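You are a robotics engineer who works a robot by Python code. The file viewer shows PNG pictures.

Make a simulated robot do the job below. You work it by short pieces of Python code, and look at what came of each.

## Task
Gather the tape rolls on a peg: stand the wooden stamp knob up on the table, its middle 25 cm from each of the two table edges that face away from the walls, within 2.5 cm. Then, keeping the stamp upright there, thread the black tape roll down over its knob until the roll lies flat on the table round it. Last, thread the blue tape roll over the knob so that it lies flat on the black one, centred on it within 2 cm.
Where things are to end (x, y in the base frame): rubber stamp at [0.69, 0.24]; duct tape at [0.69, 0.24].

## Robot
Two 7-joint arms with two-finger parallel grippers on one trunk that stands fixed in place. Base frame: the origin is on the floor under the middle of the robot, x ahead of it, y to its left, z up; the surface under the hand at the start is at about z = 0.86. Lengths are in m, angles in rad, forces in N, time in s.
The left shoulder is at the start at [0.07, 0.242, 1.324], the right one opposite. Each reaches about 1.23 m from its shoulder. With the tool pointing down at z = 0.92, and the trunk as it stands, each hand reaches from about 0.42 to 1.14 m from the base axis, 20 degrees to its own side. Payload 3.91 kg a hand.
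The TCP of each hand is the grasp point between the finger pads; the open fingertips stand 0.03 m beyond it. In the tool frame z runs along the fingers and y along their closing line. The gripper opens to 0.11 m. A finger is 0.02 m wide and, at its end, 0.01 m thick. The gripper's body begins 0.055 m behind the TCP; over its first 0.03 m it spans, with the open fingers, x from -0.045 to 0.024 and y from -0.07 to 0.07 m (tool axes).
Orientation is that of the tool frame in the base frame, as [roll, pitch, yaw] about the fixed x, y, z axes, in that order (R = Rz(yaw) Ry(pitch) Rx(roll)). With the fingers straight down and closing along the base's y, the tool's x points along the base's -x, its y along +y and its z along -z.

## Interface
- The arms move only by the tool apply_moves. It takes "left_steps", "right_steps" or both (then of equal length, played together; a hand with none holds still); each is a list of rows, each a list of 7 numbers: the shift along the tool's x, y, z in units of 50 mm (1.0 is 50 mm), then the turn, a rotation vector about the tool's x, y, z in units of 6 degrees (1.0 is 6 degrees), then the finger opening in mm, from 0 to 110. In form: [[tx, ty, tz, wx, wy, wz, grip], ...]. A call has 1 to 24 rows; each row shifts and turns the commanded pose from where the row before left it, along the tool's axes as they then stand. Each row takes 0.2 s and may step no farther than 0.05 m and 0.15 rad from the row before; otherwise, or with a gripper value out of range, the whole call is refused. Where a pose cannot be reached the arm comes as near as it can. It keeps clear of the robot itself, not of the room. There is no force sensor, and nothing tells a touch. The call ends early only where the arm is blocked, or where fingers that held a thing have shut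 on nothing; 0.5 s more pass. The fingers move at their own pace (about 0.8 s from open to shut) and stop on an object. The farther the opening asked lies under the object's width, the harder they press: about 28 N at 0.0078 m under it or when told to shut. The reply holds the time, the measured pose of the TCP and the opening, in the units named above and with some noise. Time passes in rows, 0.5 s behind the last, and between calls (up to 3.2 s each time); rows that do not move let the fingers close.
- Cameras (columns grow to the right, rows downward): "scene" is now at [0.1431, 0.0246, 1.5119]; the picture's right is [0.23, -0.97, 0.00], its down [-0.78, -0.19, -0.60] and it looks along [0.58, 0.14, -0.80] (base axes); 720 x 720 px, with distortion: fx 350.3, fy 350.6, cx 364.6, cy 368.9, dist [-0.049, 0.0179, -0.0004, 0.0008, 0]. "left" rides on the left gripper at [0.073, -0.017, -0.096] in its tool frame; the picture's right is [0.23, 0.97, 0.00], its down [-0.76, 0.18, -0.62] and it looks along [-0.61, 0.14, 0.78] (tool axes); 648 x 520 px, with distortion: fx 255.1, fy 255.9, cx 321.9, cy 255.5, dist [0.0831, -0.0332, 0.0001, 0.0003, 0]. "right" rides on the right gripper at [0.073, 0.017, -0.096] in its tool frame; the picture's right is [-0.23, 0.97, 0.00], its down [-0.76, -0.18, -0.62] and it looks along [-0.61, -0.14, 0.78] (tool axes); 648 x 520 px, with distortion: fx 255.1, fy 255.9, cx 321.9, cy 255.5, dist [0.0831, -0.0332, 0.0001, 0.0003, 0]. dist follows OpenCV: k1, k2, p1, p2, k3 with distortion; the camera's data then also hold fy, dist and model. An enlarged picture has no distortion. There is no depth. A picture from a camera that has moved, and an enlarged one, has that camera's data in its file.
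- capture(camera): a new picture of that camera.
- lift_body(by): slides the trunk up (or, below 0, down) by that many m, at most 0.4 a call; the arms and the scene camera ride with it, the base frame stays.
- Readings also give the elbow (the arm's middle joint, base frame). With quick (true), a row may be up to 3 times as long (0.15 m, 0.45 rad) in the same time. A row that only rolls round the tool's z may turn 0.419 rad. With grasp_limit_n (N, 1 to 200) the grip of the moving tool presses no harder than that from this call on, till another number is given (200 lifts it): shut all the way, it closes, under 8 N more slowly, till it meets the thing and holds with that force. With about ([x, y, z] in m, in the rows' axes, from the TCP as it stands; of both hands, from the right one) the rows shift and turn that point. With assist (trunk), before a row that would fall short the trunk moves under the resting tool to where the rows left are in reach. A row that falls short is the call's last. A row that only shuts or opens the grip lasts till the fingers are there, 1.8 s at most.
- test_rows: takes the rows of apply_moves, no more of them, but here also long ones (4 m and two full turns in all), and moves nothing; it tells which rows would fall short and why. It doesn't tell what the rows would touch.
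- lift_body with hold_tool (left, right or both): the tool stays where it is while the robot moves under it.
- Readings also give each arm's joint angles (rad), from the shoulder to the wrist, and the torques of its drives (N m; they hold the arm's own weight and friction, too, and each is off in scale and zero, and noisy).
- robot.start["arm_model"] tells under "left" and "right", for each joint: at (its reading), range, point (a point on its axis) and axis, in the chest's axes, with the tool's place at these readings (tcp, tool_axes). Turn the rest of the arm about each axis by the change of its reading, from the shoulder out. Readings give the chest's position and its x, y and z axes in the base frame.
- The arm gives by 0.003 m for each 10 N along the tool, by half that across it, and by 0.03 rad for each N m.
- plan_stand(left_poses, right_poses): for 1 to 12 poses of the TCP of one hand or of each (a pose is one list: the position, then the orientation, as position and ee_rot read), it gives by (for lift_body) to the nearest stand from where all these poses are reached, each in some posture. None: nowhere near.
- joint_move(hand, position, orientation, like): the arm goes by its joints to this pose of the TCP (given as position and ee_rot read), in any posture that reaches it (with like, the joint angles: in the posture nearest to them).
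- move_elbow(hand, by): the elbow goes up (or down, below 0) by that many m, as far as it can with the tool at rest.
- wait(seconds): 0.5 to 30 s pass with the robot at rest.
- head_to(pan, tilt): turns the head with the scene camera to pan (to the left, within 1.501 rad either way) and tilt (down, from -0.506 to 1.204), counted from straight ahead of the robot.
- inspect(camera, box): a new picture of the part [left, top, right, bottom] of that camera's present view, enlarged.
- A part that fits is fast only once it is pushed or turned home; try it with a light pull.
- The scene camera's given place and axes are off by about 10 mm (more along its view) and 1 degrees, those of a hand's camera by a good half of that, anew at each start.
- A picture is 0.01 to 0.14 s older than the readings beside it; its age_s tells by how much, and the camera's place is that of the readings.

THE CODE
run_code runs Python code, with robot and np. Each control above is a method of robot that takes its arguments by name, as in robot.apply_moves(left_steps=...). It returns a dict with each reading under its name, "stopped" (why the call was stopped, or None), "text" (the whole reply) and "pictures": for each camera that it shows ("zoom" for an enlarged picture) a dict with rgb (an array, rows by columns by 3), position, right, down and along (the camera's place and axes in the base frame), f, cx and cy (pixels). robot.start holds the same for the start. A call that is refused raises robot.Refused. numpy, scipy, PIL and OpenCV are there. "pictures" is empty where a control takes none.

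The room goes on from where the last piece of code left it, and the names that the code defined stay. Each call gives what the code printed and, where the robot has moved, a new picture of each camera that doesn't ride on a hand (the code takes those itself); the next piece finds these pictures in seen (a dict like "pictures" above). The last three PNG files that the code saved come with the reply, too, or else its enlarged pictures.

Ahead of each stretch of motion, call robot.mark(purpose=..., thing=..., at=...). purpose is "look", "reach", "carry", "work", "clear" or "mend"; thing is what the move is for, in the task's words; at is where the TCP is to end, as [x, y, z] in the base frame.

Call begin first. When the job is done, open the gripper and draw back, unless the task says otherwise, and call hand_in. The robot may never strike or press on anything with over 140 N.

Request:
begin()

```text
The code runs in /workdir/runs/start0.
time: 0.0
left_position: [0.6132, 0.6419, 1.0978]
left_ee_rot: [-3.139, -0.001, 3.138]
left_gripper_width: 0.1096
left_joint angles: [0.232, 1.438, -0.187, 1.906, 1.459, -1.653, 0.354]
left_joint torques: [26.57, 31.45, 19.21, 4.11, -0.02, -0.07, 0.21]
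left_elbow: [0.1243, 0.7776, 1.2571]
right_position: [0.7024, -0.0406, 1.1305]
right_ee_rot: [-3.14, -0.001, -3.141]
right_gripper_width: 0.1098
right_joint angles: [1.152, 0.51, -1.054, 1.932, -1.833, 1.963, -1.868]
right_joint torques: [30.92, 0.09, 17.97, 0.79, -0.95, 0.12, -0.53]
right_elbow: [0.5214, -0.4792, 1.1416]
trunk travel left (down, up): [-0.769, 0.171]
chest position: [0.0098, 0.004, 1.3228]
chest axes: [[1.0, -0.0002, -0.008], [0.0002, 1.0, -0.0035], [0.008, 0.0035, 1.0]]
head pan, tilt: [0.234, 0.925]
at 0 s; pictures: scene
```

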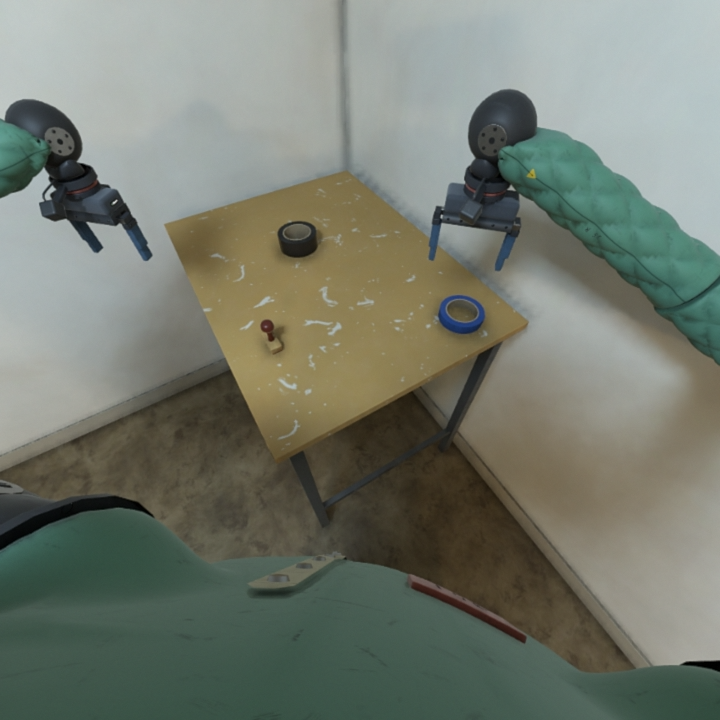

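```python
from PIL import Image
import cv2
print(robot.start.keys())
print(robot.start['arm_model'])
sc=robot.start['pictures']['scene']
print({k:v for k,v in sc.items() if k!='rgb'})
z1=robot.inspect(camera='scene',box=[235,300,305,370])
z2=robot.inspect(camera='scene',box=[260,200,340,280])
z3=robot.inspect(camera='scene',box=[420,275,500,355])
for z in (z1,z2,z3): print({k:v for k,v in z['pictures']['zoom'].items() if k!='rgb'}, z['pictures']['zoom']['rgb'].shape)
```

```text
dict_keys(['stopped', 'text', 'time', 'left_position', 'left_ee_rot', 'left_gripper_width', 'left_joint angles', 'left_joint torques', 'left_elbow', 'right_position', 'right_ee_rot', 'right_gripper_width', 'right_joint angles', 'right_joint torques', 'right_elbow', 'trunk travel left (down, up)', 'chest position', 'chest axes', 'head pan, tilt', 'pictures', 'arm_model'])
{'left': {'at': [0.23195, 1.43798, -0.18623, 1.9052, 1.45962, -1.65352, 0.3543], 'range': [[-1.15192, 2.96706], [-0.40143, 2.56563], [-2.56563, 2.56563], [0.03491, 2.51327], [-2.86234, 2.86234], [-2.00713, 2.00713], [-3.00197, 3.00197]], 'point': [[0.0594, 0.1512, 0.0018], [0.0594, 0.2378, 0.0021], [0.0645, 0.3987, -0.0182], [0.1134, 0.7732, -0.0636], [0.2756, 0.7519, -0.0524], [0.5922, 0.6335, -0.0207], [0.5929, 0.6338, -0.0757]], 'axis': [[0.0, -1.0, -0.0035], [0.9713, -0.0008, 0.2377], [-0.0315, -0.9916, 0.1252], [0.0518, -0.1267, -0.9906], [-0.9325, 0.3488, -0.0933], [-0.3494, -0.9369, -0.0104], [-0.0136, -0.006, 0.9999]], 'slides': [False, False, False, False, False, False, False], 'tcp': [0.5948, 0.6346, -0.2107], 'tool_axes': [[-0.9999, 0.0027, -0.0136], [0.0027, 1.0, 0.006], [0.0136, 0.006, -0.9999]]}, 'right': {'at': [1.15244, 0.51033, -1.05418, 1.9326, -1.83242, 1.96315, -1.8682], 'range': [[-1.15192, 2.96706], [-0.40143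, 2.56563], [-2.56563, 2.56563], [0.03491, 2.51327], [-2.86234, 2.86234], [-2.00713, 2.00713], [-3.00197, 3.00197]], 'point': [[0.0594, -0.1605, 0.0007], [0.0594, -0.2472, 0.0004], [0.1892, -0.3262, -0.0564], [0.5139, -0.4826, -0.1782], [0.5917, -0.3488, -0.124], [0.6817, -0.0497, 0.0089], [0.6826, -0.0493, -0.0461]], 'axis': [[0.0, -1.0, -0.0035], [-0.3989, 0.0032, -0.917], [0.8002, -0.4873, -0.3498], [0.1255, -0.4342, 0.892], [0.2652, 0.8811, 0.3915], [-0.9559, 0.2934, -0.0127], [0.015, 0.0058, -0.9999]], 'slides': [False, False, False, False, False, False, False], 'tcp': [0.6846, -0.0486, -0.1811], 'tool_axes': [[-0.9999, 0.0003, -0.015], [0.0003, 1.0, 0.0058], [0.015, 0.0058, -0.9999]]}}
{'position': array([0.1431, 0.0246, 1.5119]), 'right': array([ 0.2314, -0.9728,  0.0016]), 'down': array([-0.7815, -0.1869, -0.5953]), 'along': array([ 0.5794,  0.1365, -0.8035]), 'f': 350.3, 'cx': 364.6, 'cy': 368.9, 'fy': 350.6, 'dist': array([-0.049 ,  0.0179, -0.0004,  0.0008,  0.    ]), 'model': 'radial', 'age_s': 0.128}
{'position': array([0.1431, 0.0246, 1.5119]), 'right': array([ 0.2314, -0.9728,  0.0016]), 'down': array([-0.7815, -0.1869, -0.5953]), 'along': array([ 0.5794,  0.1365, -0.8035]), 'f': 3547.7, 'cx': 1324.8, 'cy': 705.6, 'age_s': 0.128} (720, 720, 3)
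{'position': array([0.1431, 0.0246, 1.5119]), 'right': array([ 0.2314, -0.9728,  0.0016]), 'down': array([-0.7815, -0.1869, -0.5953]), 'along': array([ 0.5794,  0.1365, -0.8035]), 'f': 3074.6, 'cx': 934.4, 'cy': 1502.2, 'age_s': 0.128} (720, 720, 3)
{'position': array([0.1431, 0.0246, 1.5119]), 'right': array([ 0.2314, -0.9728,  0.0016]), 'down': array([-0.7815, -0.1869, -0.5953]), 'along': array([ 0.5794,  0.1365, -0.8035]), 'f': 3107.0, 'cx': -492.0, 'cy': 841.6, 'age_s': 0.128} (720, 720, 3)
at 0 s; pictures: 002_zoom.png, 003_zoom.png, 004_zoom.png
```

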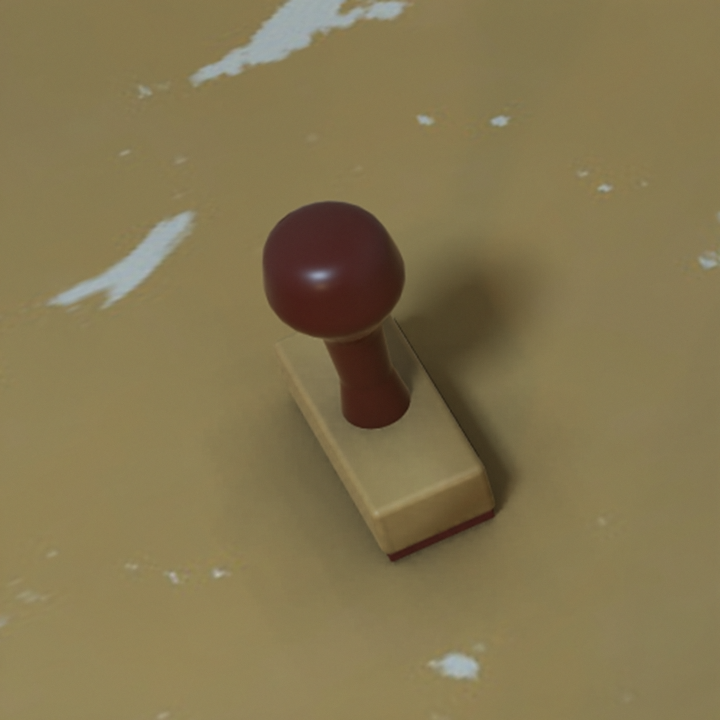

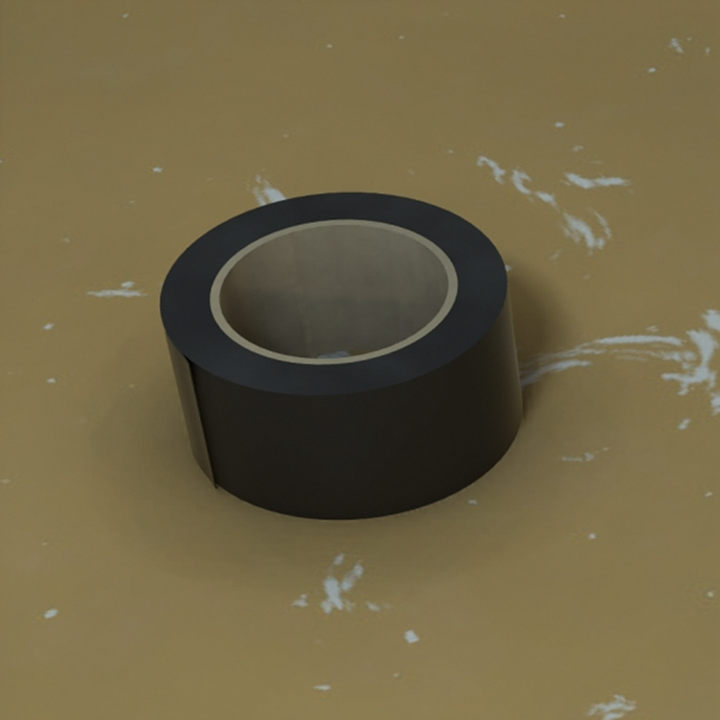

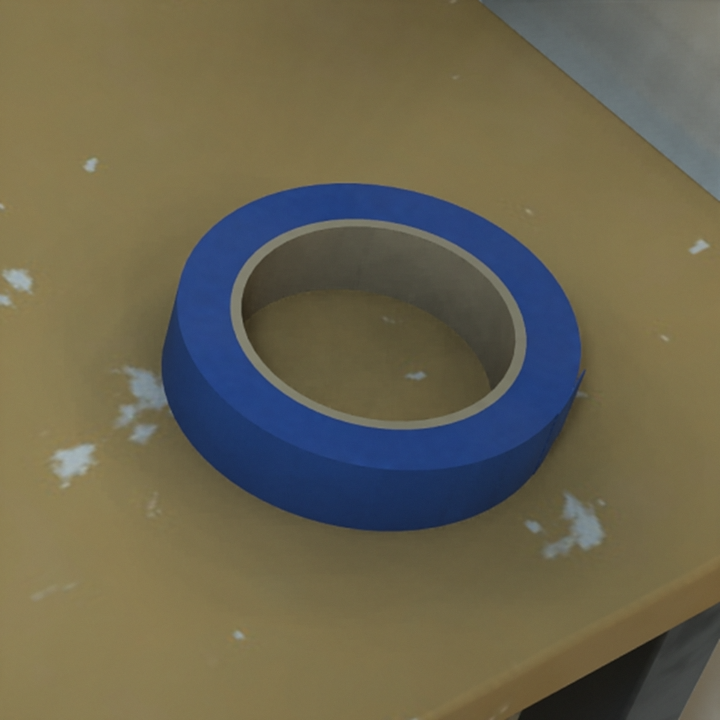

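```python
Z0=[z['pictures']['zoom'] for z in (z1,z2,z3)]
L0=robot.capture(camera='left'); R0=robot.capture(camera='right')
print(L0['text'])
L0=L0['pictures']['left'];R0=R0['pictures']['right']
for c in (L0,R0): print({k:v for k,v in c.items() if k!='rgb'})
Image.fromarray(L0['rgb']).resize((1296,1040),Image.LANCZOS).save('l0.png')
Image.fromarray(R0['rgb']).resize((1296,1040),Image.LANCZOS).save('r0.png')
zt=robot.inspect(camera='scene',box=[150,120,550,520])['pictures']['zoom']
Image.fromarray(zt['rgb']).save('t0.png');print({k:v for k,v in zt.items() if k!='rgb'})
```

```text
taken
{'position': array([0.5406, 0.6263, 1.1938]), 'right': array([-0.2243,  0.9745, -0.0016]), 'down': array([0.7635, 0.1768, 0.6211]), 'along': array([ 0.6055,  0.1382, -0.7837]), 'f': 255.1, 'cx': 321.9, 'cy': 255.5, 'fy': 255.9, 'dist': array([ 0.0831, -0.0332,  0.0001,  0.0003,  0.    ]), 'model': 'radial', 'age_s': 0.124}
{'position': array([ 0.6313, -0.0237,  1.2269]), 'right': array([ 0.2283,  0.9736, -0.0019]), 'down': array([ 0.7617, -0.1774,  0.6231]), 'along': array([ 0.6064, -0.1437, -0.7821]), 'f': 255.1, 'cx': 321.9, 'cy': 255.5, 'fy': 255.9, 'dist': array([ 0.0831, -0.0332,  0.0001,  0.0003,  0.    ]), 'model': 'radial', 'age_s': 0.101}
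{'position': array([0.1431, 0.0246, 1.5119]), 'right': array([ 0.2314, -0.9728,  0.0016]), 'down': array([-0.7815, -0.1869, -0.5953]), 'along': array([ 0.5794,  0.1365, -0.8035]), 'f': 612.2, 'cx': 387.3, 'cy': 448.7, 'age_s': 0.128}
at 0 s; pictures: l0.png, r0.png, t0.png
```

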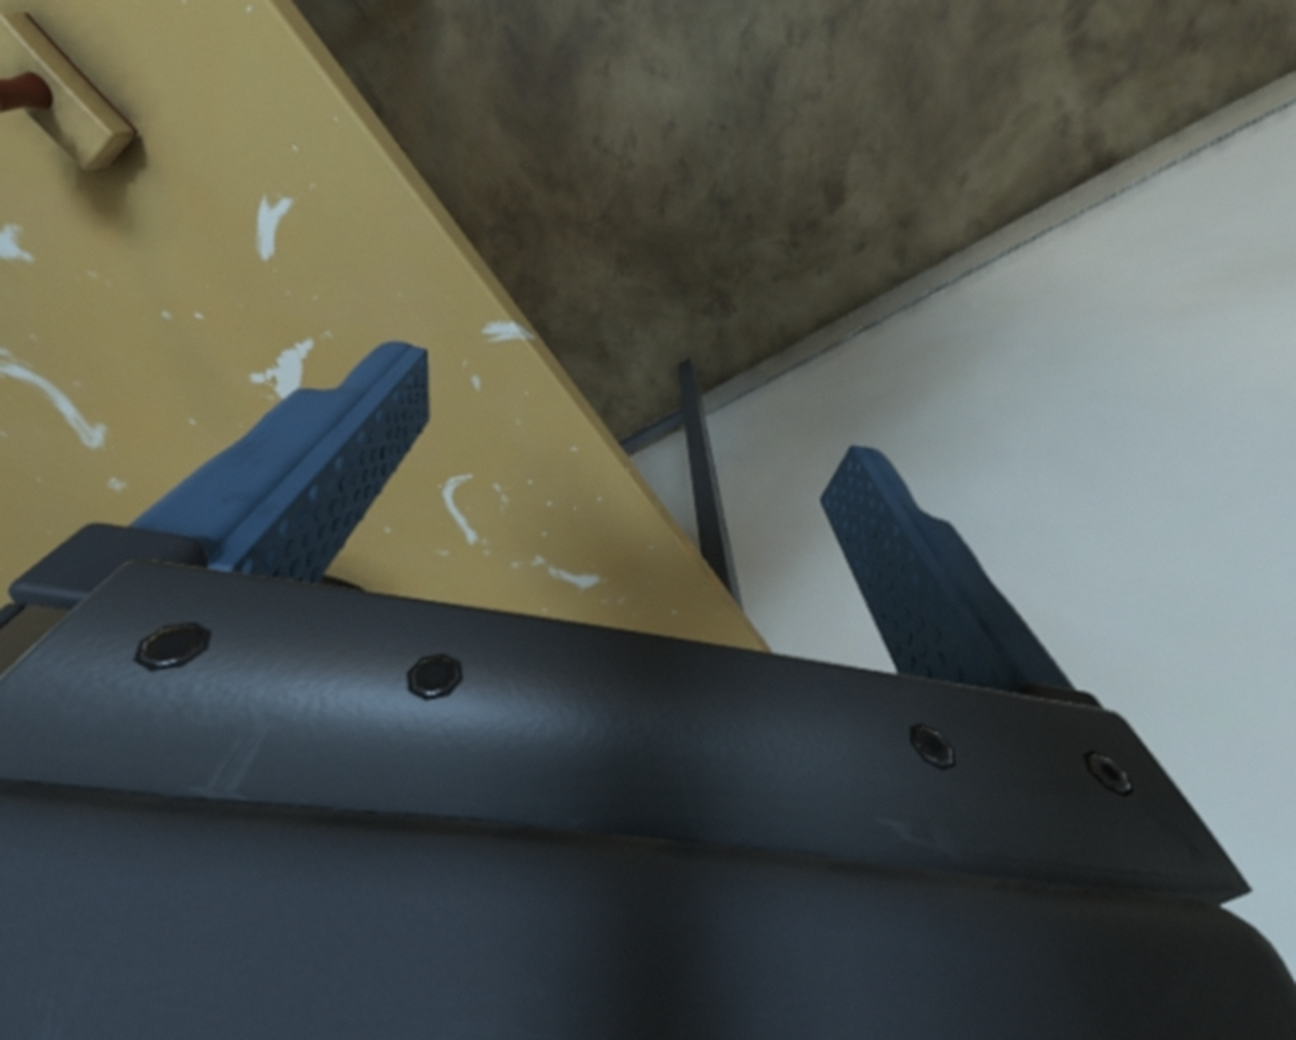

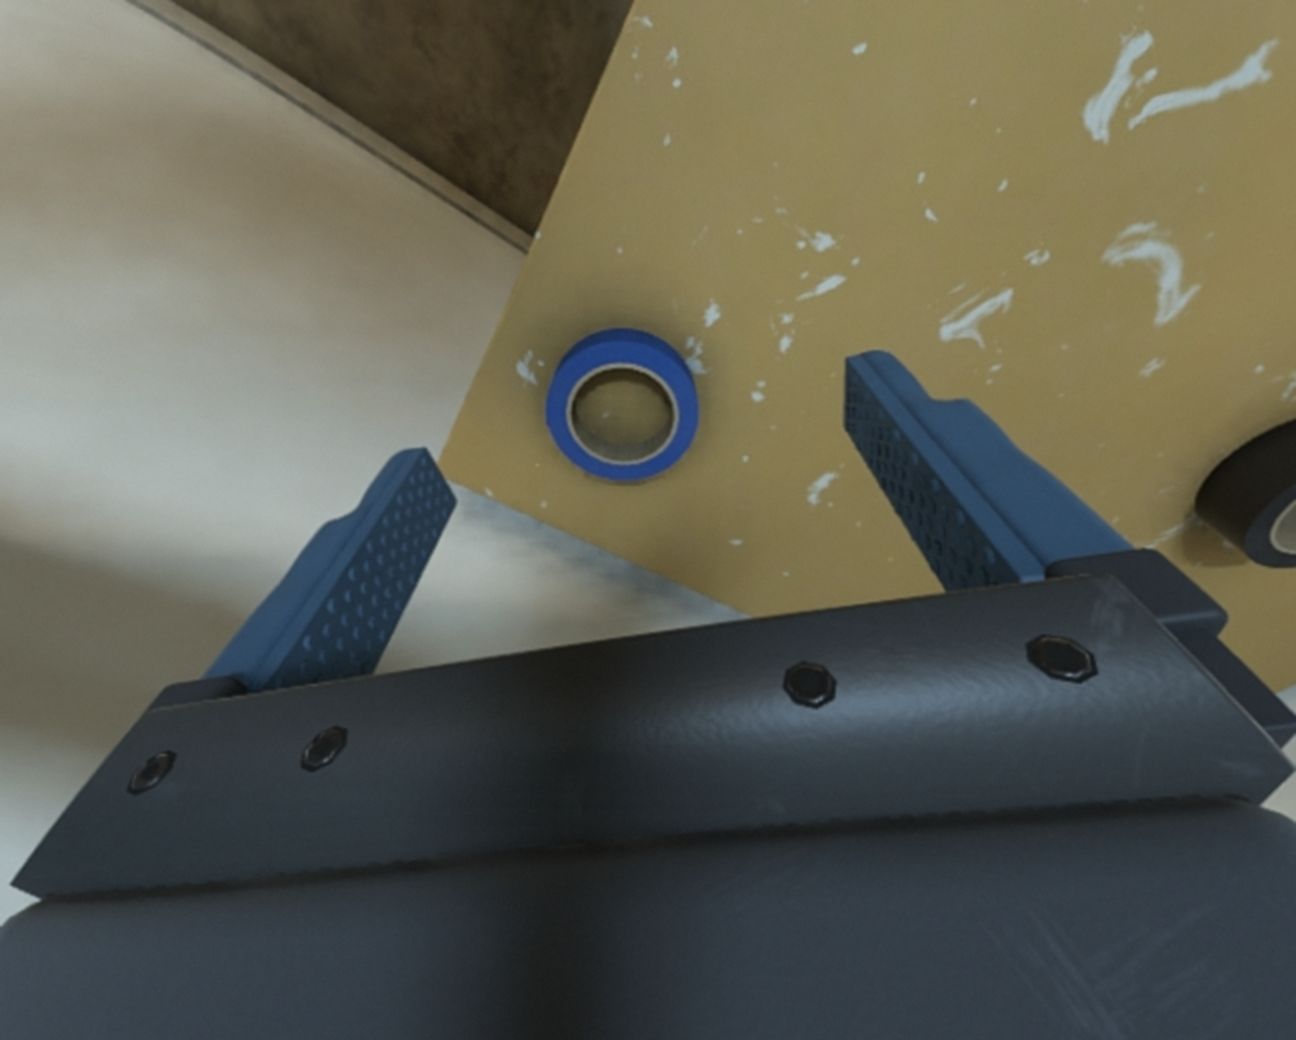

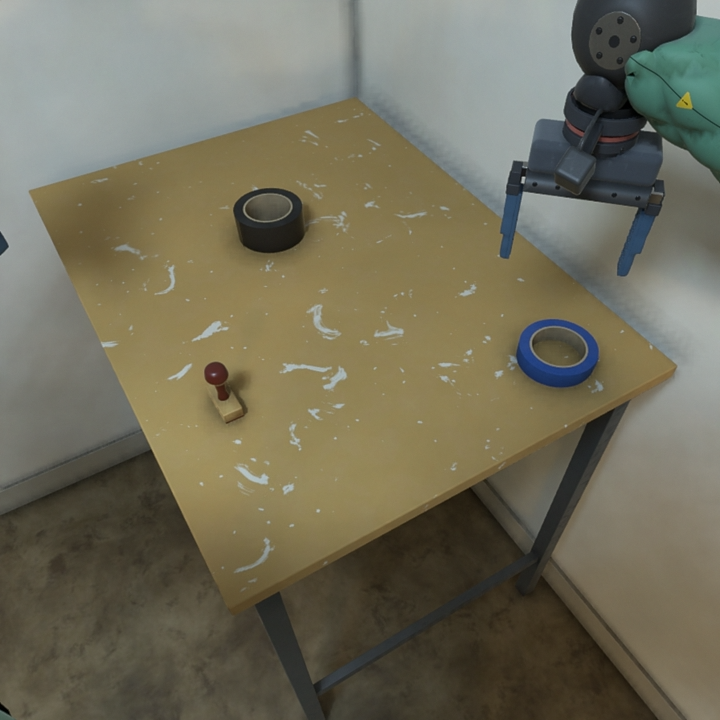

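```python
from scipy.spatial.transform import Rotation as Rot
from scipy.optimize import least_squares
def Kd(c):
    K=np.array([[c['f'],0,c['cx']],[0,c.get('fy',c['f']),c['cy']],[0,0,1.]])
    return K,np.array(c.get('dist',np.zeros(5)),float)
def Rc(c):
    M=np.array([c['right'],c['down'],c['along']]).T
    u,s,vt=np.linalg.svd(M); return u@vt
def ray(c,uv):
    K,d=Kd(c); uv=np.array(uv,float).reshape(-1,1,2)
    p=cv2.undistortPointsIter(uv,K,d,None,None,(cv2.TERM_CRITERIA_COUNT|cv2.TERM_CRITERIA_EPS,50,1e-9)).reshape(-1,2)
    r=np.c_[p,np.ones(len(p))]@Rc(c).T
    return r/np.linalg.norm(r,axis=1)[:,None]
def onz(c,uv,z):
    r=ray(c,uv); t=(z-c['position'][2])/r[:,2]
    return np.array(c['position'])+r*t[:,None]
def proj(c,P):
    P=np.array(P,float).reshape(-1,3); q=(P-c['position'])@Rc(c)
    K,d=Kd(c); x=q[:,0]/q[:,2]; y=q[:,1]/q[:,2]; r2=x*x+y*y
    k=1+d[0]*r2+d[1]*r2**2+d[4]*r2**3
    xd=x*k+2*d[2]*x*y+d[3]*(r2+2*x*x); yd=y*k+d[2]*(r2+2*y*y)+2*d[3]*x*y
    o=np.c_[K[0,0]*xd+K[0,2],K[1,1]*yd+K[1,2]]
    o[(q[:,2]<=0)|((r2>3.0)&(abs(d[0])>0))]=-1e4
    return o
def topview(c,z,x0,x1,y0,y1,res):
    xs=np.arange(x1,x0,-res); ys=np.arange(y1,y0,-res)
    X,Y=np.meshgrid(xs,ys,indexing='ij')
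    uv=proj(c,np.c_[X.ravel(),Y.ravel(),np.full(X.size,z)]).astype(np.float32)
    return cv2.remap(c['rgb'],uv[:,0].reshape(X.shape),uv[:,1].reshape(X.shape),cv2.INTER_CUBIC)
print(onz(zt,[[29,190],[356,98],[677,367],[231,609]],0.86))
print('stamp',onz(Z0[0],[[391,561],[495,516]],0.86))
ims=[topview(c,0.86,0.25,1.45,-0.3,0.9,0.002) for c in (zt,L0,R0)]
Image.fromarray(np.hstack(ims)).save('top.png')
```

```text
[[ 1.05592296  0.94997265  0.86      ]
 [ 1.57383814  0.43792786  0.86      ]
 [ 0.85800521 -0.24480665  0.86      ]
 [ 0.35753142  0.25277804  0.86      ]]
stamp [[0.60326237 0.35920384 0.86      ]
 [0.62188839 0.34041832 0.86      ]]
at 0 s; pictures: top.png
```

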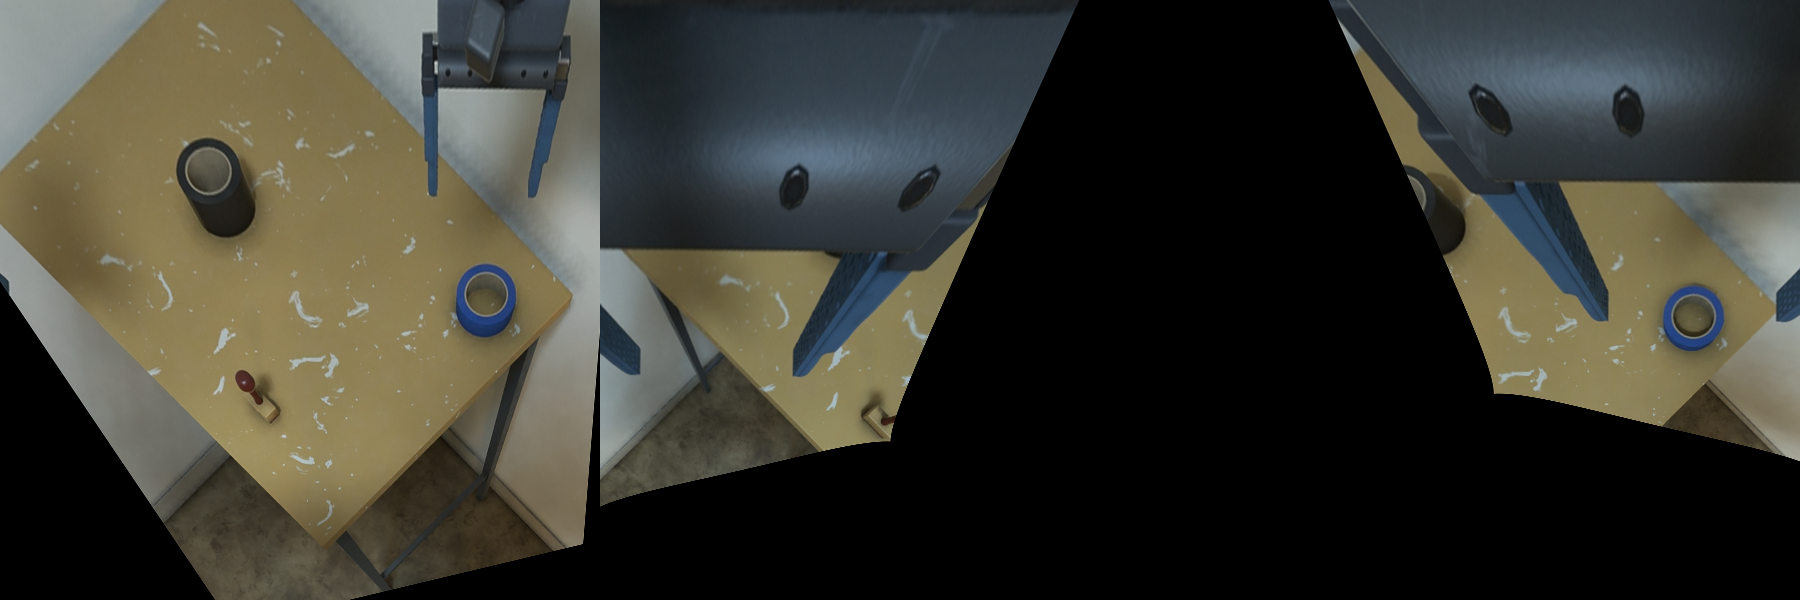

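```python
def zoom(cam,box): return robot.inspect(camera=cam,box=[float(b) for b in box])['pictures']['zoom']
tiles=[]
for x in range(160,500,110):
    for y in range(170,450,100):
        tiles.append(zoom('scene',[x,y,x+130,y+130]))
zfR=zoom('scene',[415,175,535,295]); zfL=zoom('scene',[50,170,170,290])
def pose(r,h):
    return np.array(r[h+'_position']),Rot.from_euler('xyz',r[h+'_ee_rot']).as_matrix()
def tips(r,h):
    p,R=pose(r,h); w=r[h+'_gripper_width']/2
    return np.array([p+R@np.array([sx*0.01,sy*w,0.03]) for sy in(-1,1) for sx in (-1,1)])
def draw(c,P,fn=None,col=(255,0,0),s=1,im=None):
    if im is None: im=cv2.resize(np.ascontiguousarray(c['rgb']),None,fx=s,fy=s,interpolation=cv2.INTER_CUBIC)
    for u in proj(c,P):
        cv2.circle(im,(int(round((u[0]+.5)*s-.5)),int(round((u[1]+.5)*s-.5))),2,col,-1)
    if fn: Image.fromarray(im).save(fn)
    return im
draw(zfR,tips(robot.start,'right'),'a.png');draw(zfL,tips(robot.start,'left'),'b.png')
Image.fromarray(np.vstack([draw(L0,tips(robot.start,'left'),s=2)[250:750],draw(R0,tips(robot.start,'right'),s=2)[250:750]])).save('c.png')
```

```text
at 0 s; pictures: a.png, b.png, c.png
```

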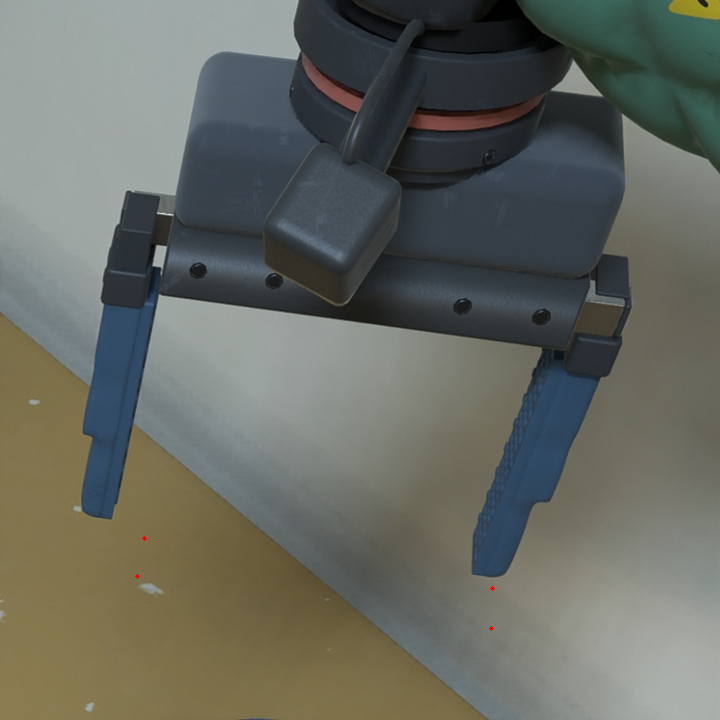

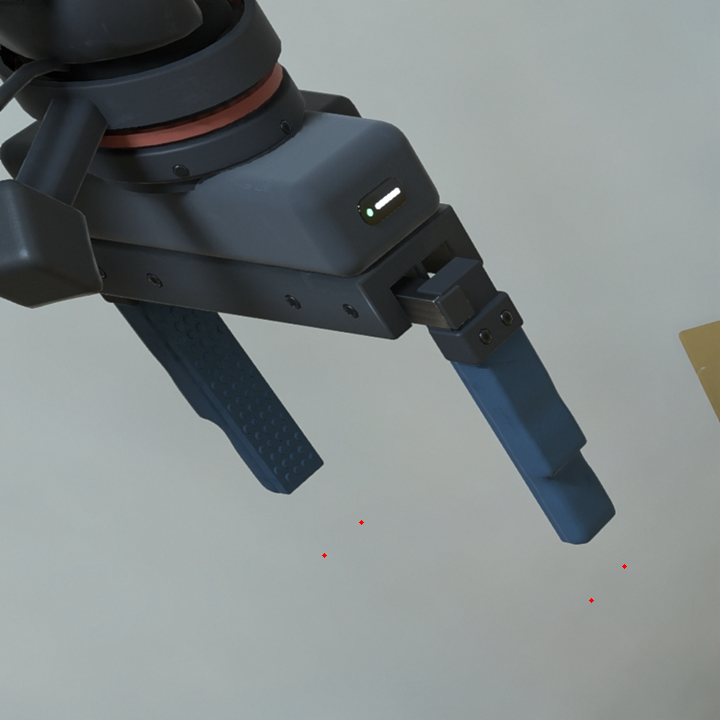

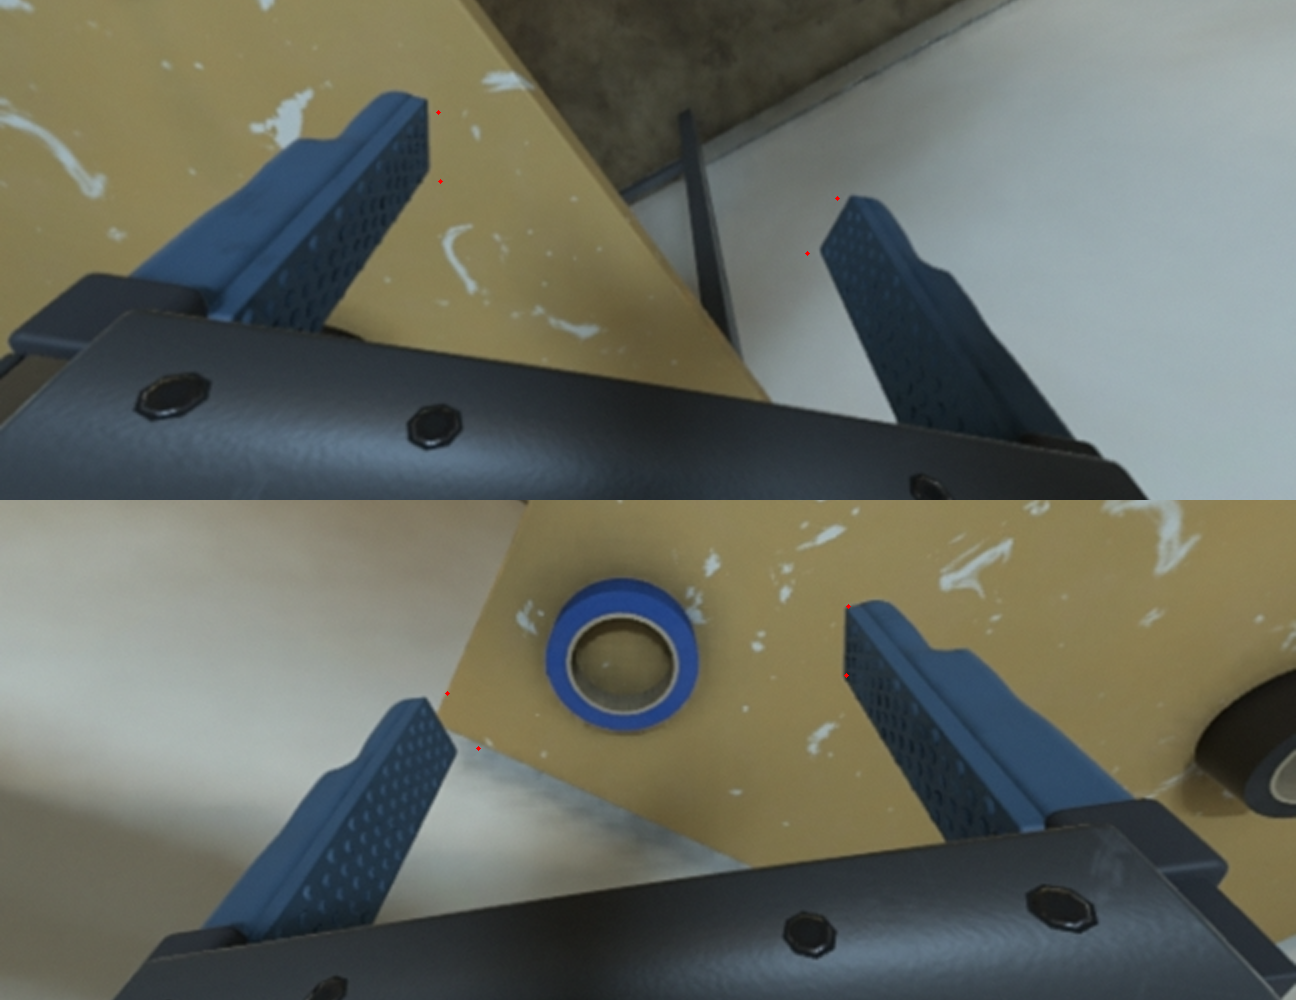

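```python
def white(im):
    f=im.astype(np.float32)+1
    return f[...,2]/f[...,0]
RES=0.001; X0,X1,Y0,Y1=0.3,1.6,-0.3,1.0
def mosaic(cs,z):
    acc=None
    for c in cs:
        t=topview(c,z,X0,X1,Y0,Y1,RES).astype(np.float32)
        h,w=c['rgb'].shape[:2]
        wy=np.minimum(np.arange(h),np.arange(h)[::-1]); wx=np.minimum(np.arange(w),np.arange(w)[::-1])
        wm=np.clip(np.minimum(wy[:,None],wx[None,:])-3,0,50).astype(np.float32)
        m=np.clip(topview({**c,'rgb':wm},z,X0,X1,Y0,Y1,RES),0,None)
        if acc is None: acc=np.zeros_like(t);ws=np.zeros_like(m)
        acc+=t*m[...,None];ws+=m
    return (acc/np.maximum(ws,1e-3)[...,None]).astype(np.uint8)
M0=mosaic(tiles,0.86)
def px2w(r,c_,z): return np.array([X1-r*RES,Y1-c_*RES,z])
def blobs(M):
    W=white(M); m=((W>0.82)&(M[...,1]>110)).astype(np.uint8)
    n,lab,st,cen=cv2.connectedComponentsWithStats(m)
    return [cen[i] for i in range(1,n) if 12<st[i,4]<2500]
B0=blobs(M0);print(len(B0))
def match(M,B,c,z,hw=22,sr=50,thr=0.75):
    T=topview(c,z,X0,X1,Y0,Y1,RES)
    Wm=cv2.GaussianBlur(np.clip(white(M),0,1.2),(0,0),1.2); Wt=cv2.GaussianBlur(np.clip(white(T),0,1.2),(0,0),0.8)
    out=[]
    for b in B:
        cc,r=int(round(b[0])),int(round(b[1]))
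        if min(r,cc)<hw+sr or r>M.shape[0]-hw-sr-1 or cc>M.shape[1]-hw-sr-1: continue
        tp=Wm[r-hw:r+hw+1,cc-hw:cc+hw+1]
        pm=M[r-hw:r+hw+1,cc-hw:cc+hw+1]
        if (pm[...,0]<70).mean()>0.005 or (tp>0.8).mean()>0.35: continue
        s=cv2.matchTemplate(Wt[r-hw-sr:r+hw+sr+1,cc-hw-sr:cc+hw+sr+1],tp,cv2.TM_CCOEFF_NORMED)
        _,mx,_,(j,i)=cv2.minMaxLoc(s)
        if mx<thr or min(i,j)==0 or max(i,j)==2*sr: continue
        di=0.5*(s[i-1,j]-s[i+1,j])/(s[i-1,j]-2*s[i,j]+s[i+1,j]); dj=0.5*(s[i,j-1]-s[i,j+1])/(s[i,j-1]-2*s[i,j]+s[i,j+1])
        out.append((px2w(r,cc,z),px2w(r+i+di-sr,cc+j+dj-sr,z),mx))
    return out
mL=match(M0,B0,L0,0.86);mR=match(M0,B0,R0,0.86)
np.set_printoptions(precision=4,suppress=True,linewidth=150)
for m in (mL,mR):
    print()
    for a,b,s in m: print(a[:2],(b-a)[:2],round(s,2))
Image.fromarray(M0).save('a.png')
```

```text
126

[0.93  0.678] [-0.0406 -0.0374] 0.98
[0.924 0.62 ] [-0.0399 -0.0355] 0.95
[0.923 0.558] [-0.0395 -0.0344] 0.95
[0.914 0.64 ] [-0.04   -0.0357] 0.96
[0.868 0.568] [-0.0372 -0.0319] 0.97
[0.833 0.296] [-0.0358 -0.0263] 0.99
[0.838 0.597] [-0.0364 -0.0324] 0.92
[0.747 0.576] [-0.0336 -0.0298] 0.97
[0.748 0.388] [-0.0334 -0.0262] 0.94
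[0.678 0.46 ] [-0.0312 -0.026 ] 1.0

[1.006 0.001] [-0.0344 -0.0145] 0.94
[0.98  0.089] [-0.0333 -0.0155] 0.97
[0.957 0.08 ] [-0.0329 -0.0155] 0.98
[ 0.917 -0.165] [-0.0313 -0.0127] 0.98
[0.911 0.02 ] [-0.0317 -0.0148] 0.93
[0.902 0.312] [-0.0329 -0.0178] 0.98
[0.833 0.296] [-0.0302 -0.0172] 0.99
[0.855 0.035] [-0.0298 -0.0149] 0.98
[0.833 0.183] [-0.0301 -0.0162] 0.99
[0.845 0.038] [-0.0297 -0.0149] 0.98
[0.82  0.178] [-0.0301 -0.0161] 0.99
[0.817 0.058] [-0.0287 -0.015 ] 0.99
[0.801 0.216] [-0.0296 -0.0165] 0.99
[0.798 0.272] [-0.0299 -0.0169] 0.99
[0.799 0.06 ] [-0.0285 -0.015 ] 0.98
[0.784 0.009] [-0.0278 -0.0146] 0.99
[0.784 0.086] [-0.0281 -0.0153] 0.99
[0.758 0.148] [-0.0279 -0.0157] 0.98
[0.756 0.084] [-0.0276 -0.0154] 0.98
[0.754 0.071] [-0.0274 -0.015 ] 0.99
[0.719 0.237] [-0.0275 -0.0161] 0.99
[0.728 0.289] [-0.0279 -0.0168] 1.0
at 0 s; pictures: a.png
```

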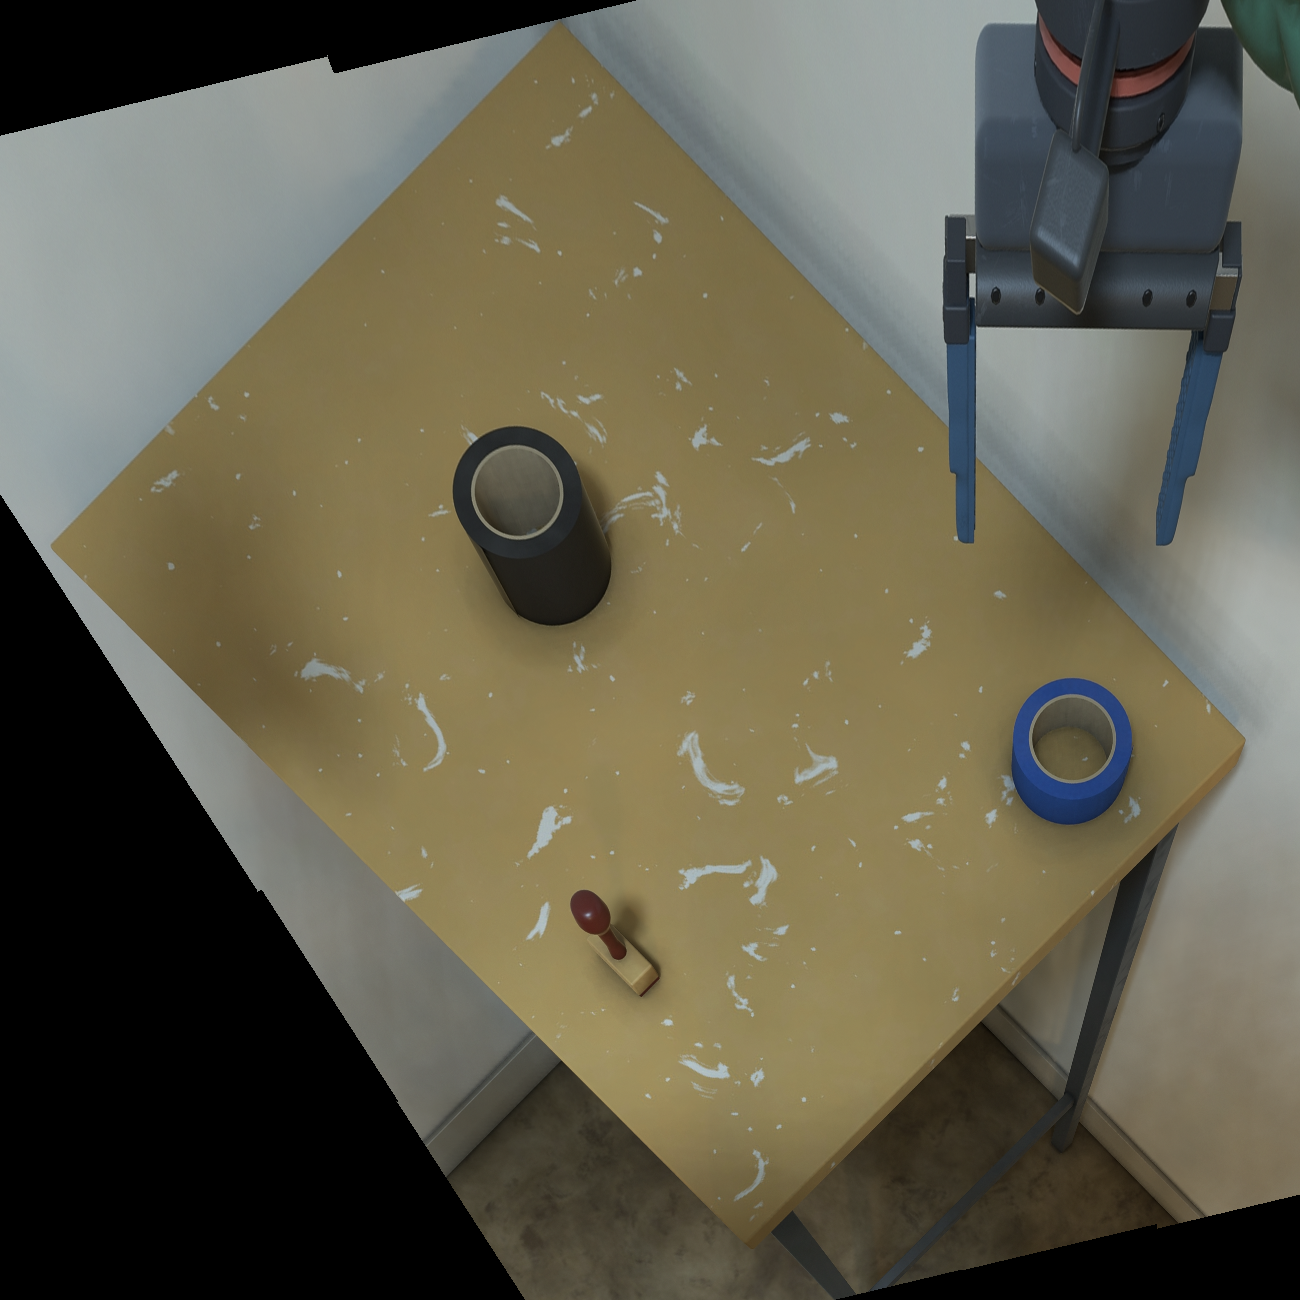

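```python
def corr(c,x):
    R=Rc(c); R2=R@Rot.from_rotvec(x[3:6]).as_matrix()
    return {**c,'position':np.array(c['position'])+R@x[:3],'right':R2[:,0],'down':R2[:,1],'along':R2[:,2]}
def h2(uv): return (np.array(uv,float)+.5)/2-.5
S=robot.start
fobs=[('s',zfR,'right',('t',1,1),(111,519)),('s',zfR,'right',('t',1,-1),(472,574)),
('s',zfR,'right',('s',2,1),(198,270)),('s',zfR,'right',('s',1,1),(274,281)),('s',zfR,'right',('s',1,-1),(462,306)),('s',zfR,'right',('s',2,-1),(541,317)),
('s',zfL,'left',('t',1,1),(288,494)),('s',zfL,'left',('t',-1,1),(324,463)),
('s',zfL,'left',('s',1,1),(154,280)),('s',zfL,'left',('s',1,-1),(293,302)),('s',zfL,'left',('s',2,-1),(351,311))]
for k,c,h,uvs in (('l',L0,'left',[(427,349),(429,419),(852,446),(821,499),(173,645),(434,676),(932,746),(1109,772)]),('r',R0,'right',[(426,448),(457,500),(846,358),(845,427),(152,772),(324,748),(809,684),(1062,658)])):
    for d,uv in zip([('t',1,-1),('t',-1,-1),('t',1,1),('t',-1,1),('s',2,-1),('s',1,-1),('s',1,1),('s',2,1)],uvs):
        fobs.append((k,c,h,d,h2(uv)))
pairs=[('l',L0,proj(sc,[m[0] for m in mL]),proj(L0,[m[1] for m in mL])),('r',R0,proj(sc,[m[0] for m in mR]),proj(R0,[m[1] for m in mR]))]
def unpack(x): return {'s':x[0:6],'l':x[6:12],'r':x[12:18]},x[18],x[19:26]
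g0=np.array([0.01,0.055,0.03,0.024,0.025,0.047,-0.065])
def resid(x,verbose=False):
    C,z,g=unpack(x); r=[]
    r+=list(C['s']/[.01,.01,.015,.017,.017,.017])
    for k in 'lr': r+=list(C[k]/[.005,.005,.007,.01,.01,.01])
    r.append((z-0.86)/0.01); r+=list((g-g0)/[.001,.0007,.001,.02,.02,.02,.02])
    for k,c,h,d,uv in fobs:
        p,R=pose(S,h)
        q=[d[1]*g[0],d[2]*g[1],g[2]] if d[0]=='t' else [g[3],d[2]*g[3+d[1]],g[6]]
        e=proj(corr(c,C[k]),p+R@np.array(q))[0]-uv
        if verbose: print(k,h,d,e)
        r+=list(e/(3. if k=='s' else (1. if d[0]=='t' else 1.5)))
    for i,(k,c,us,uh) in enumerate(pairs):
        dx=x[26+6*i:32+6*i]; r+=list(dx/[.0005,.0005,.0005,.002,.002,.002])
        e=proj(corr(c,C[k]+dx),onz(corr(sc,C['s']),us,z))-uh
        if verbose: print(k,len(e),np.sqrt((e**2).mean()))
        r+=list(e.ravel()/0.4)
    return np.array(r)
def fit():
    x0=np.r_[np.zeros(18),0.86,g0,np.zeros(6*len(pairs))]
    s=least_squares(resid,x0,loss='soft_l1',f_scale=2,x_scale=0.01)
    sd=np.sqrt(np.diag(np.linalg.inv(s.jac.T@s.jac)))
    return s.x,sd
xs,sd=fit();resid(xs,True);print(unpack(xs));print(unpack(sd))
C,ZT,g=unpack(xs)
cor=onz(corr(zt,C['s']),[[29,190],[356,98],[677,367],[231,609]],ZT);print(cor)
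print([np.linalg.norm(cor[i]-cor[(i+1)%4]) for i in range(4)])
u=(cor[0]-cor[3]);u/=np.linalg.norm(u);v=cor[2]-cor[3];v/=np.linalg.norm(v);print(u,v,u@v,cor[3]+.25*(u+v))
```

```text
s right ('t', 1, 1) [-0.3784 -0.0629]
s right ('t', 1, -1) [-0.5577 -0.9187]
s right ('s', 2, 1) [-0.786   0.8709]
s right ('s', 1, 1) [-0.4457  0.0626]
s right ('s', 1, -1) [0.4178 0.2766]
s right ('s', 2, -1) [ 0.3539 -0.1851]
s left ('t', 1, 1) [-0.1482  0.0801]
s left ('t', -1, 1) [-1.1838 -0.0798]
s left ('s', 1, 1) [-0.5168 -0.1942]
s left ('s', 1, -1) [-0.4305 -0.6175]
s left ('s', 2, -1) [-0.3794 -0.612 ]
l left ('t', 1, -1) [0.0187 0.515 ]
l left ('t', -1, -1) [0.1245 0.1213]
l left ('t', 1, 1) [-0.1877 -0.5319]
l left ('t', -1, 1) [-0.3618  0.0302]
l left ('s', 2, -1) [-0.3638  0.3826]
l left ('s', 1, -1) [ 0.3056 -0.0827]
l left ('s', 1, 1) [ 0.175  -0.4228]
l left ('s', 2, 1) [-0.1338 -0.0061]
r right ('t', 1, -1) [-0.1744 -0.2542]
r right ('t', -1, -1) [0.1154 0.6417]
r right ('t', 1, 1) [-0.0809 -0.0757]
r right ('t', -1, 1) [-0.2186 -0.533 ]
r right ('s', 2, -1) [0.1308 0.3572]
r right ('s', 1, -1) [0.1642 0.199 ]
r right ('s', 1, 1) [ 0.1671 -0.0508]
r right ('s', 2, 1) [-0.3241 -0.3642]
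l 10 0.17283899333722913
r 22 0.13901722868068997
({'s': array([ 0.006 ,  0.0023, -0.0016, -0.023 ,  0.0035, -0.0016]), 'l': array([-0.0014,  0.0014,  0.006 ,  0.0019,  0.0038, -0.0055]), 'r': array([ 0.004 , -0.0008,  0.0046,  0.005 , -0.0033, -0.0043])}, np.float64(0.8602595988391825), array([ 0.0095,  0.0559,  0.0299,  0.023 ,  0.0253,  0.0461, -0.0641]))
({'s': array([0.0015, 0.0016, 0.0013, 0.0021, 0.0017, 0.0009]), 'l': array([0.0003, 0.0008, 0.0011, 0.0033, 0.0023, 0.002 ]), 'r': array([0.0003, 0.0008, 0.0011, 0.0033, 0.0021, 0.0019])}, np.float64(0.0014003453521748298), array([0.0002, 0.0004, 0.001 , 0.0005, 0.0002, 0.0004, 0.0012]))
[[ 1.0039  0.8988  0.8603]
 [ 1.487   0.4038  0.8603]
 [ 0.8285 -0.2523  0.8603]
 [ 0.3402  0.238   0.8603]]
[np.float64(0.6916791994374499), np.float64(0.929545330312709), np.float64(0.6919231089451996), np.float64(0.9365686917016931)]
[0.7086 0.7056 0.    ] [ 0.7056 -0.7086  0.    ] 2.546235864198757e-05 [0.6938 0.2372 0.8603]
at 0 s; pictures: none, as the robot has not moved
```

```python
Zc=[corr(z,C['s']) for z in Z0]
def circ(c,r,z,n=200):
    t=np.linspace(0,2*np.pi,n,endpoint=False); return np.c_[c[0]+r*np.cos(t),c[1]+r*np.sin(t),np.full(n,z)]
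def fitroll(c,topo,topi,bot,zb,x0):
    def f(x):
        r=[]
        for pts,z,rad in ((topo,zb+x[4],x[2]),(topi,zb+x[4],x[3]),(bot,zb,x[2])):
            r+=list(np.linalg.norm(onz(c,pts,z)[:,:2]-x[:2],axis=1)-rad)
        return np.array(r)
    s=least_squares(f,x0);print(s.x,np.abs(s.fun).max());return s.x
bk=fitroll(Zc[1],[(160,303),(350,192),(507,278),(320,394),(190,361)],[(219,299),(449,285),(340,225),(330,358)],[(340,519),(216,485),(522,415)],ZT,[1,.42,.055,.038,.05])
bl=fitroll(Zc[2],[(345,183),(581,350),(400,470),(176,300)],[(242,305),(515,342),(360,226),(395,421)],[(390,531),(162,365),(250,492),(500,501)],ZT,[.8,-.08,.055,.038,.025])
def rollpts(b,zb,n=60): return np.vstack([circ(b,b[2],zb+b[4],n),circ(b,b[3],zb+b[4],n),circ(b,b[2],zb,n),circ(b,b[3],zb,n)])
Image.fromarray(np.hstack([draw(Zc[1],rollpts(bk,ZT)),draw(Zc[2],rollpts(bl,ZT))])).save('a.png')
draw(corr(R0,C['r']),np.vstack([rollpts(bk,ZT),rollpts(bl,ZT,30)]),'b.png',s=2)
# stamp
c=Zc[0]
A,B=onz(c,[[391,561],[495,516]],ZT);print(A,B,np.linalg.norm(A-B))
for h in (0.018,0.02,0.022,0.024,0.026):
    T=onz(c,[[374,514],[485,466],[275,344],[392,317]],ZT+h);print(h,T[:,:2].ravel(),np.linalg.norm(T[0]-T[2]))
print(onz(corr(L0,C['l']),h2([[136,134],[27,14]]),ZT))
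```

```text
[0.9903 0.4212 0.0573 0.0377 0.0478] 0.0006122395562041458
[ 0.8044 -0.0791  0.056   0.0379  0.0246] 0.0003073758757564521
[0.5793 0.34   0.8603] [0.5974 0.3215 0.8603] 0.02589764576905178
0.018 [0.5789 0.34   0.598  0.3206 0.6211 0.3819 0.6354 0.3584] 0.05947554102363898
0.02 [0.5775 0.3389 0.5965 0.3197 0.6196 0.3807 0.6339 0.3573] 0.05928779350295247
0.022 [0.5762 0.3379 0.5951 0.3187 0.6181 0.3796 0.6323 0.3562] 0.05910004598226572
0.024 [0.5748 0.3369 0.5937 0.3177 0.6166 0.3784 0.6308 0.3552] 0.05891229846157924
0.026 [0.5734 0.3359 0.5922 0.3168 0.615  0.3773 0.6292 0.3541] 0.058724550940892684
[[0.6231 0.3798 0.8603]
 [0.5803 0.3391 0.8603]]
at 0 s; pictures: a.png, b.png
```

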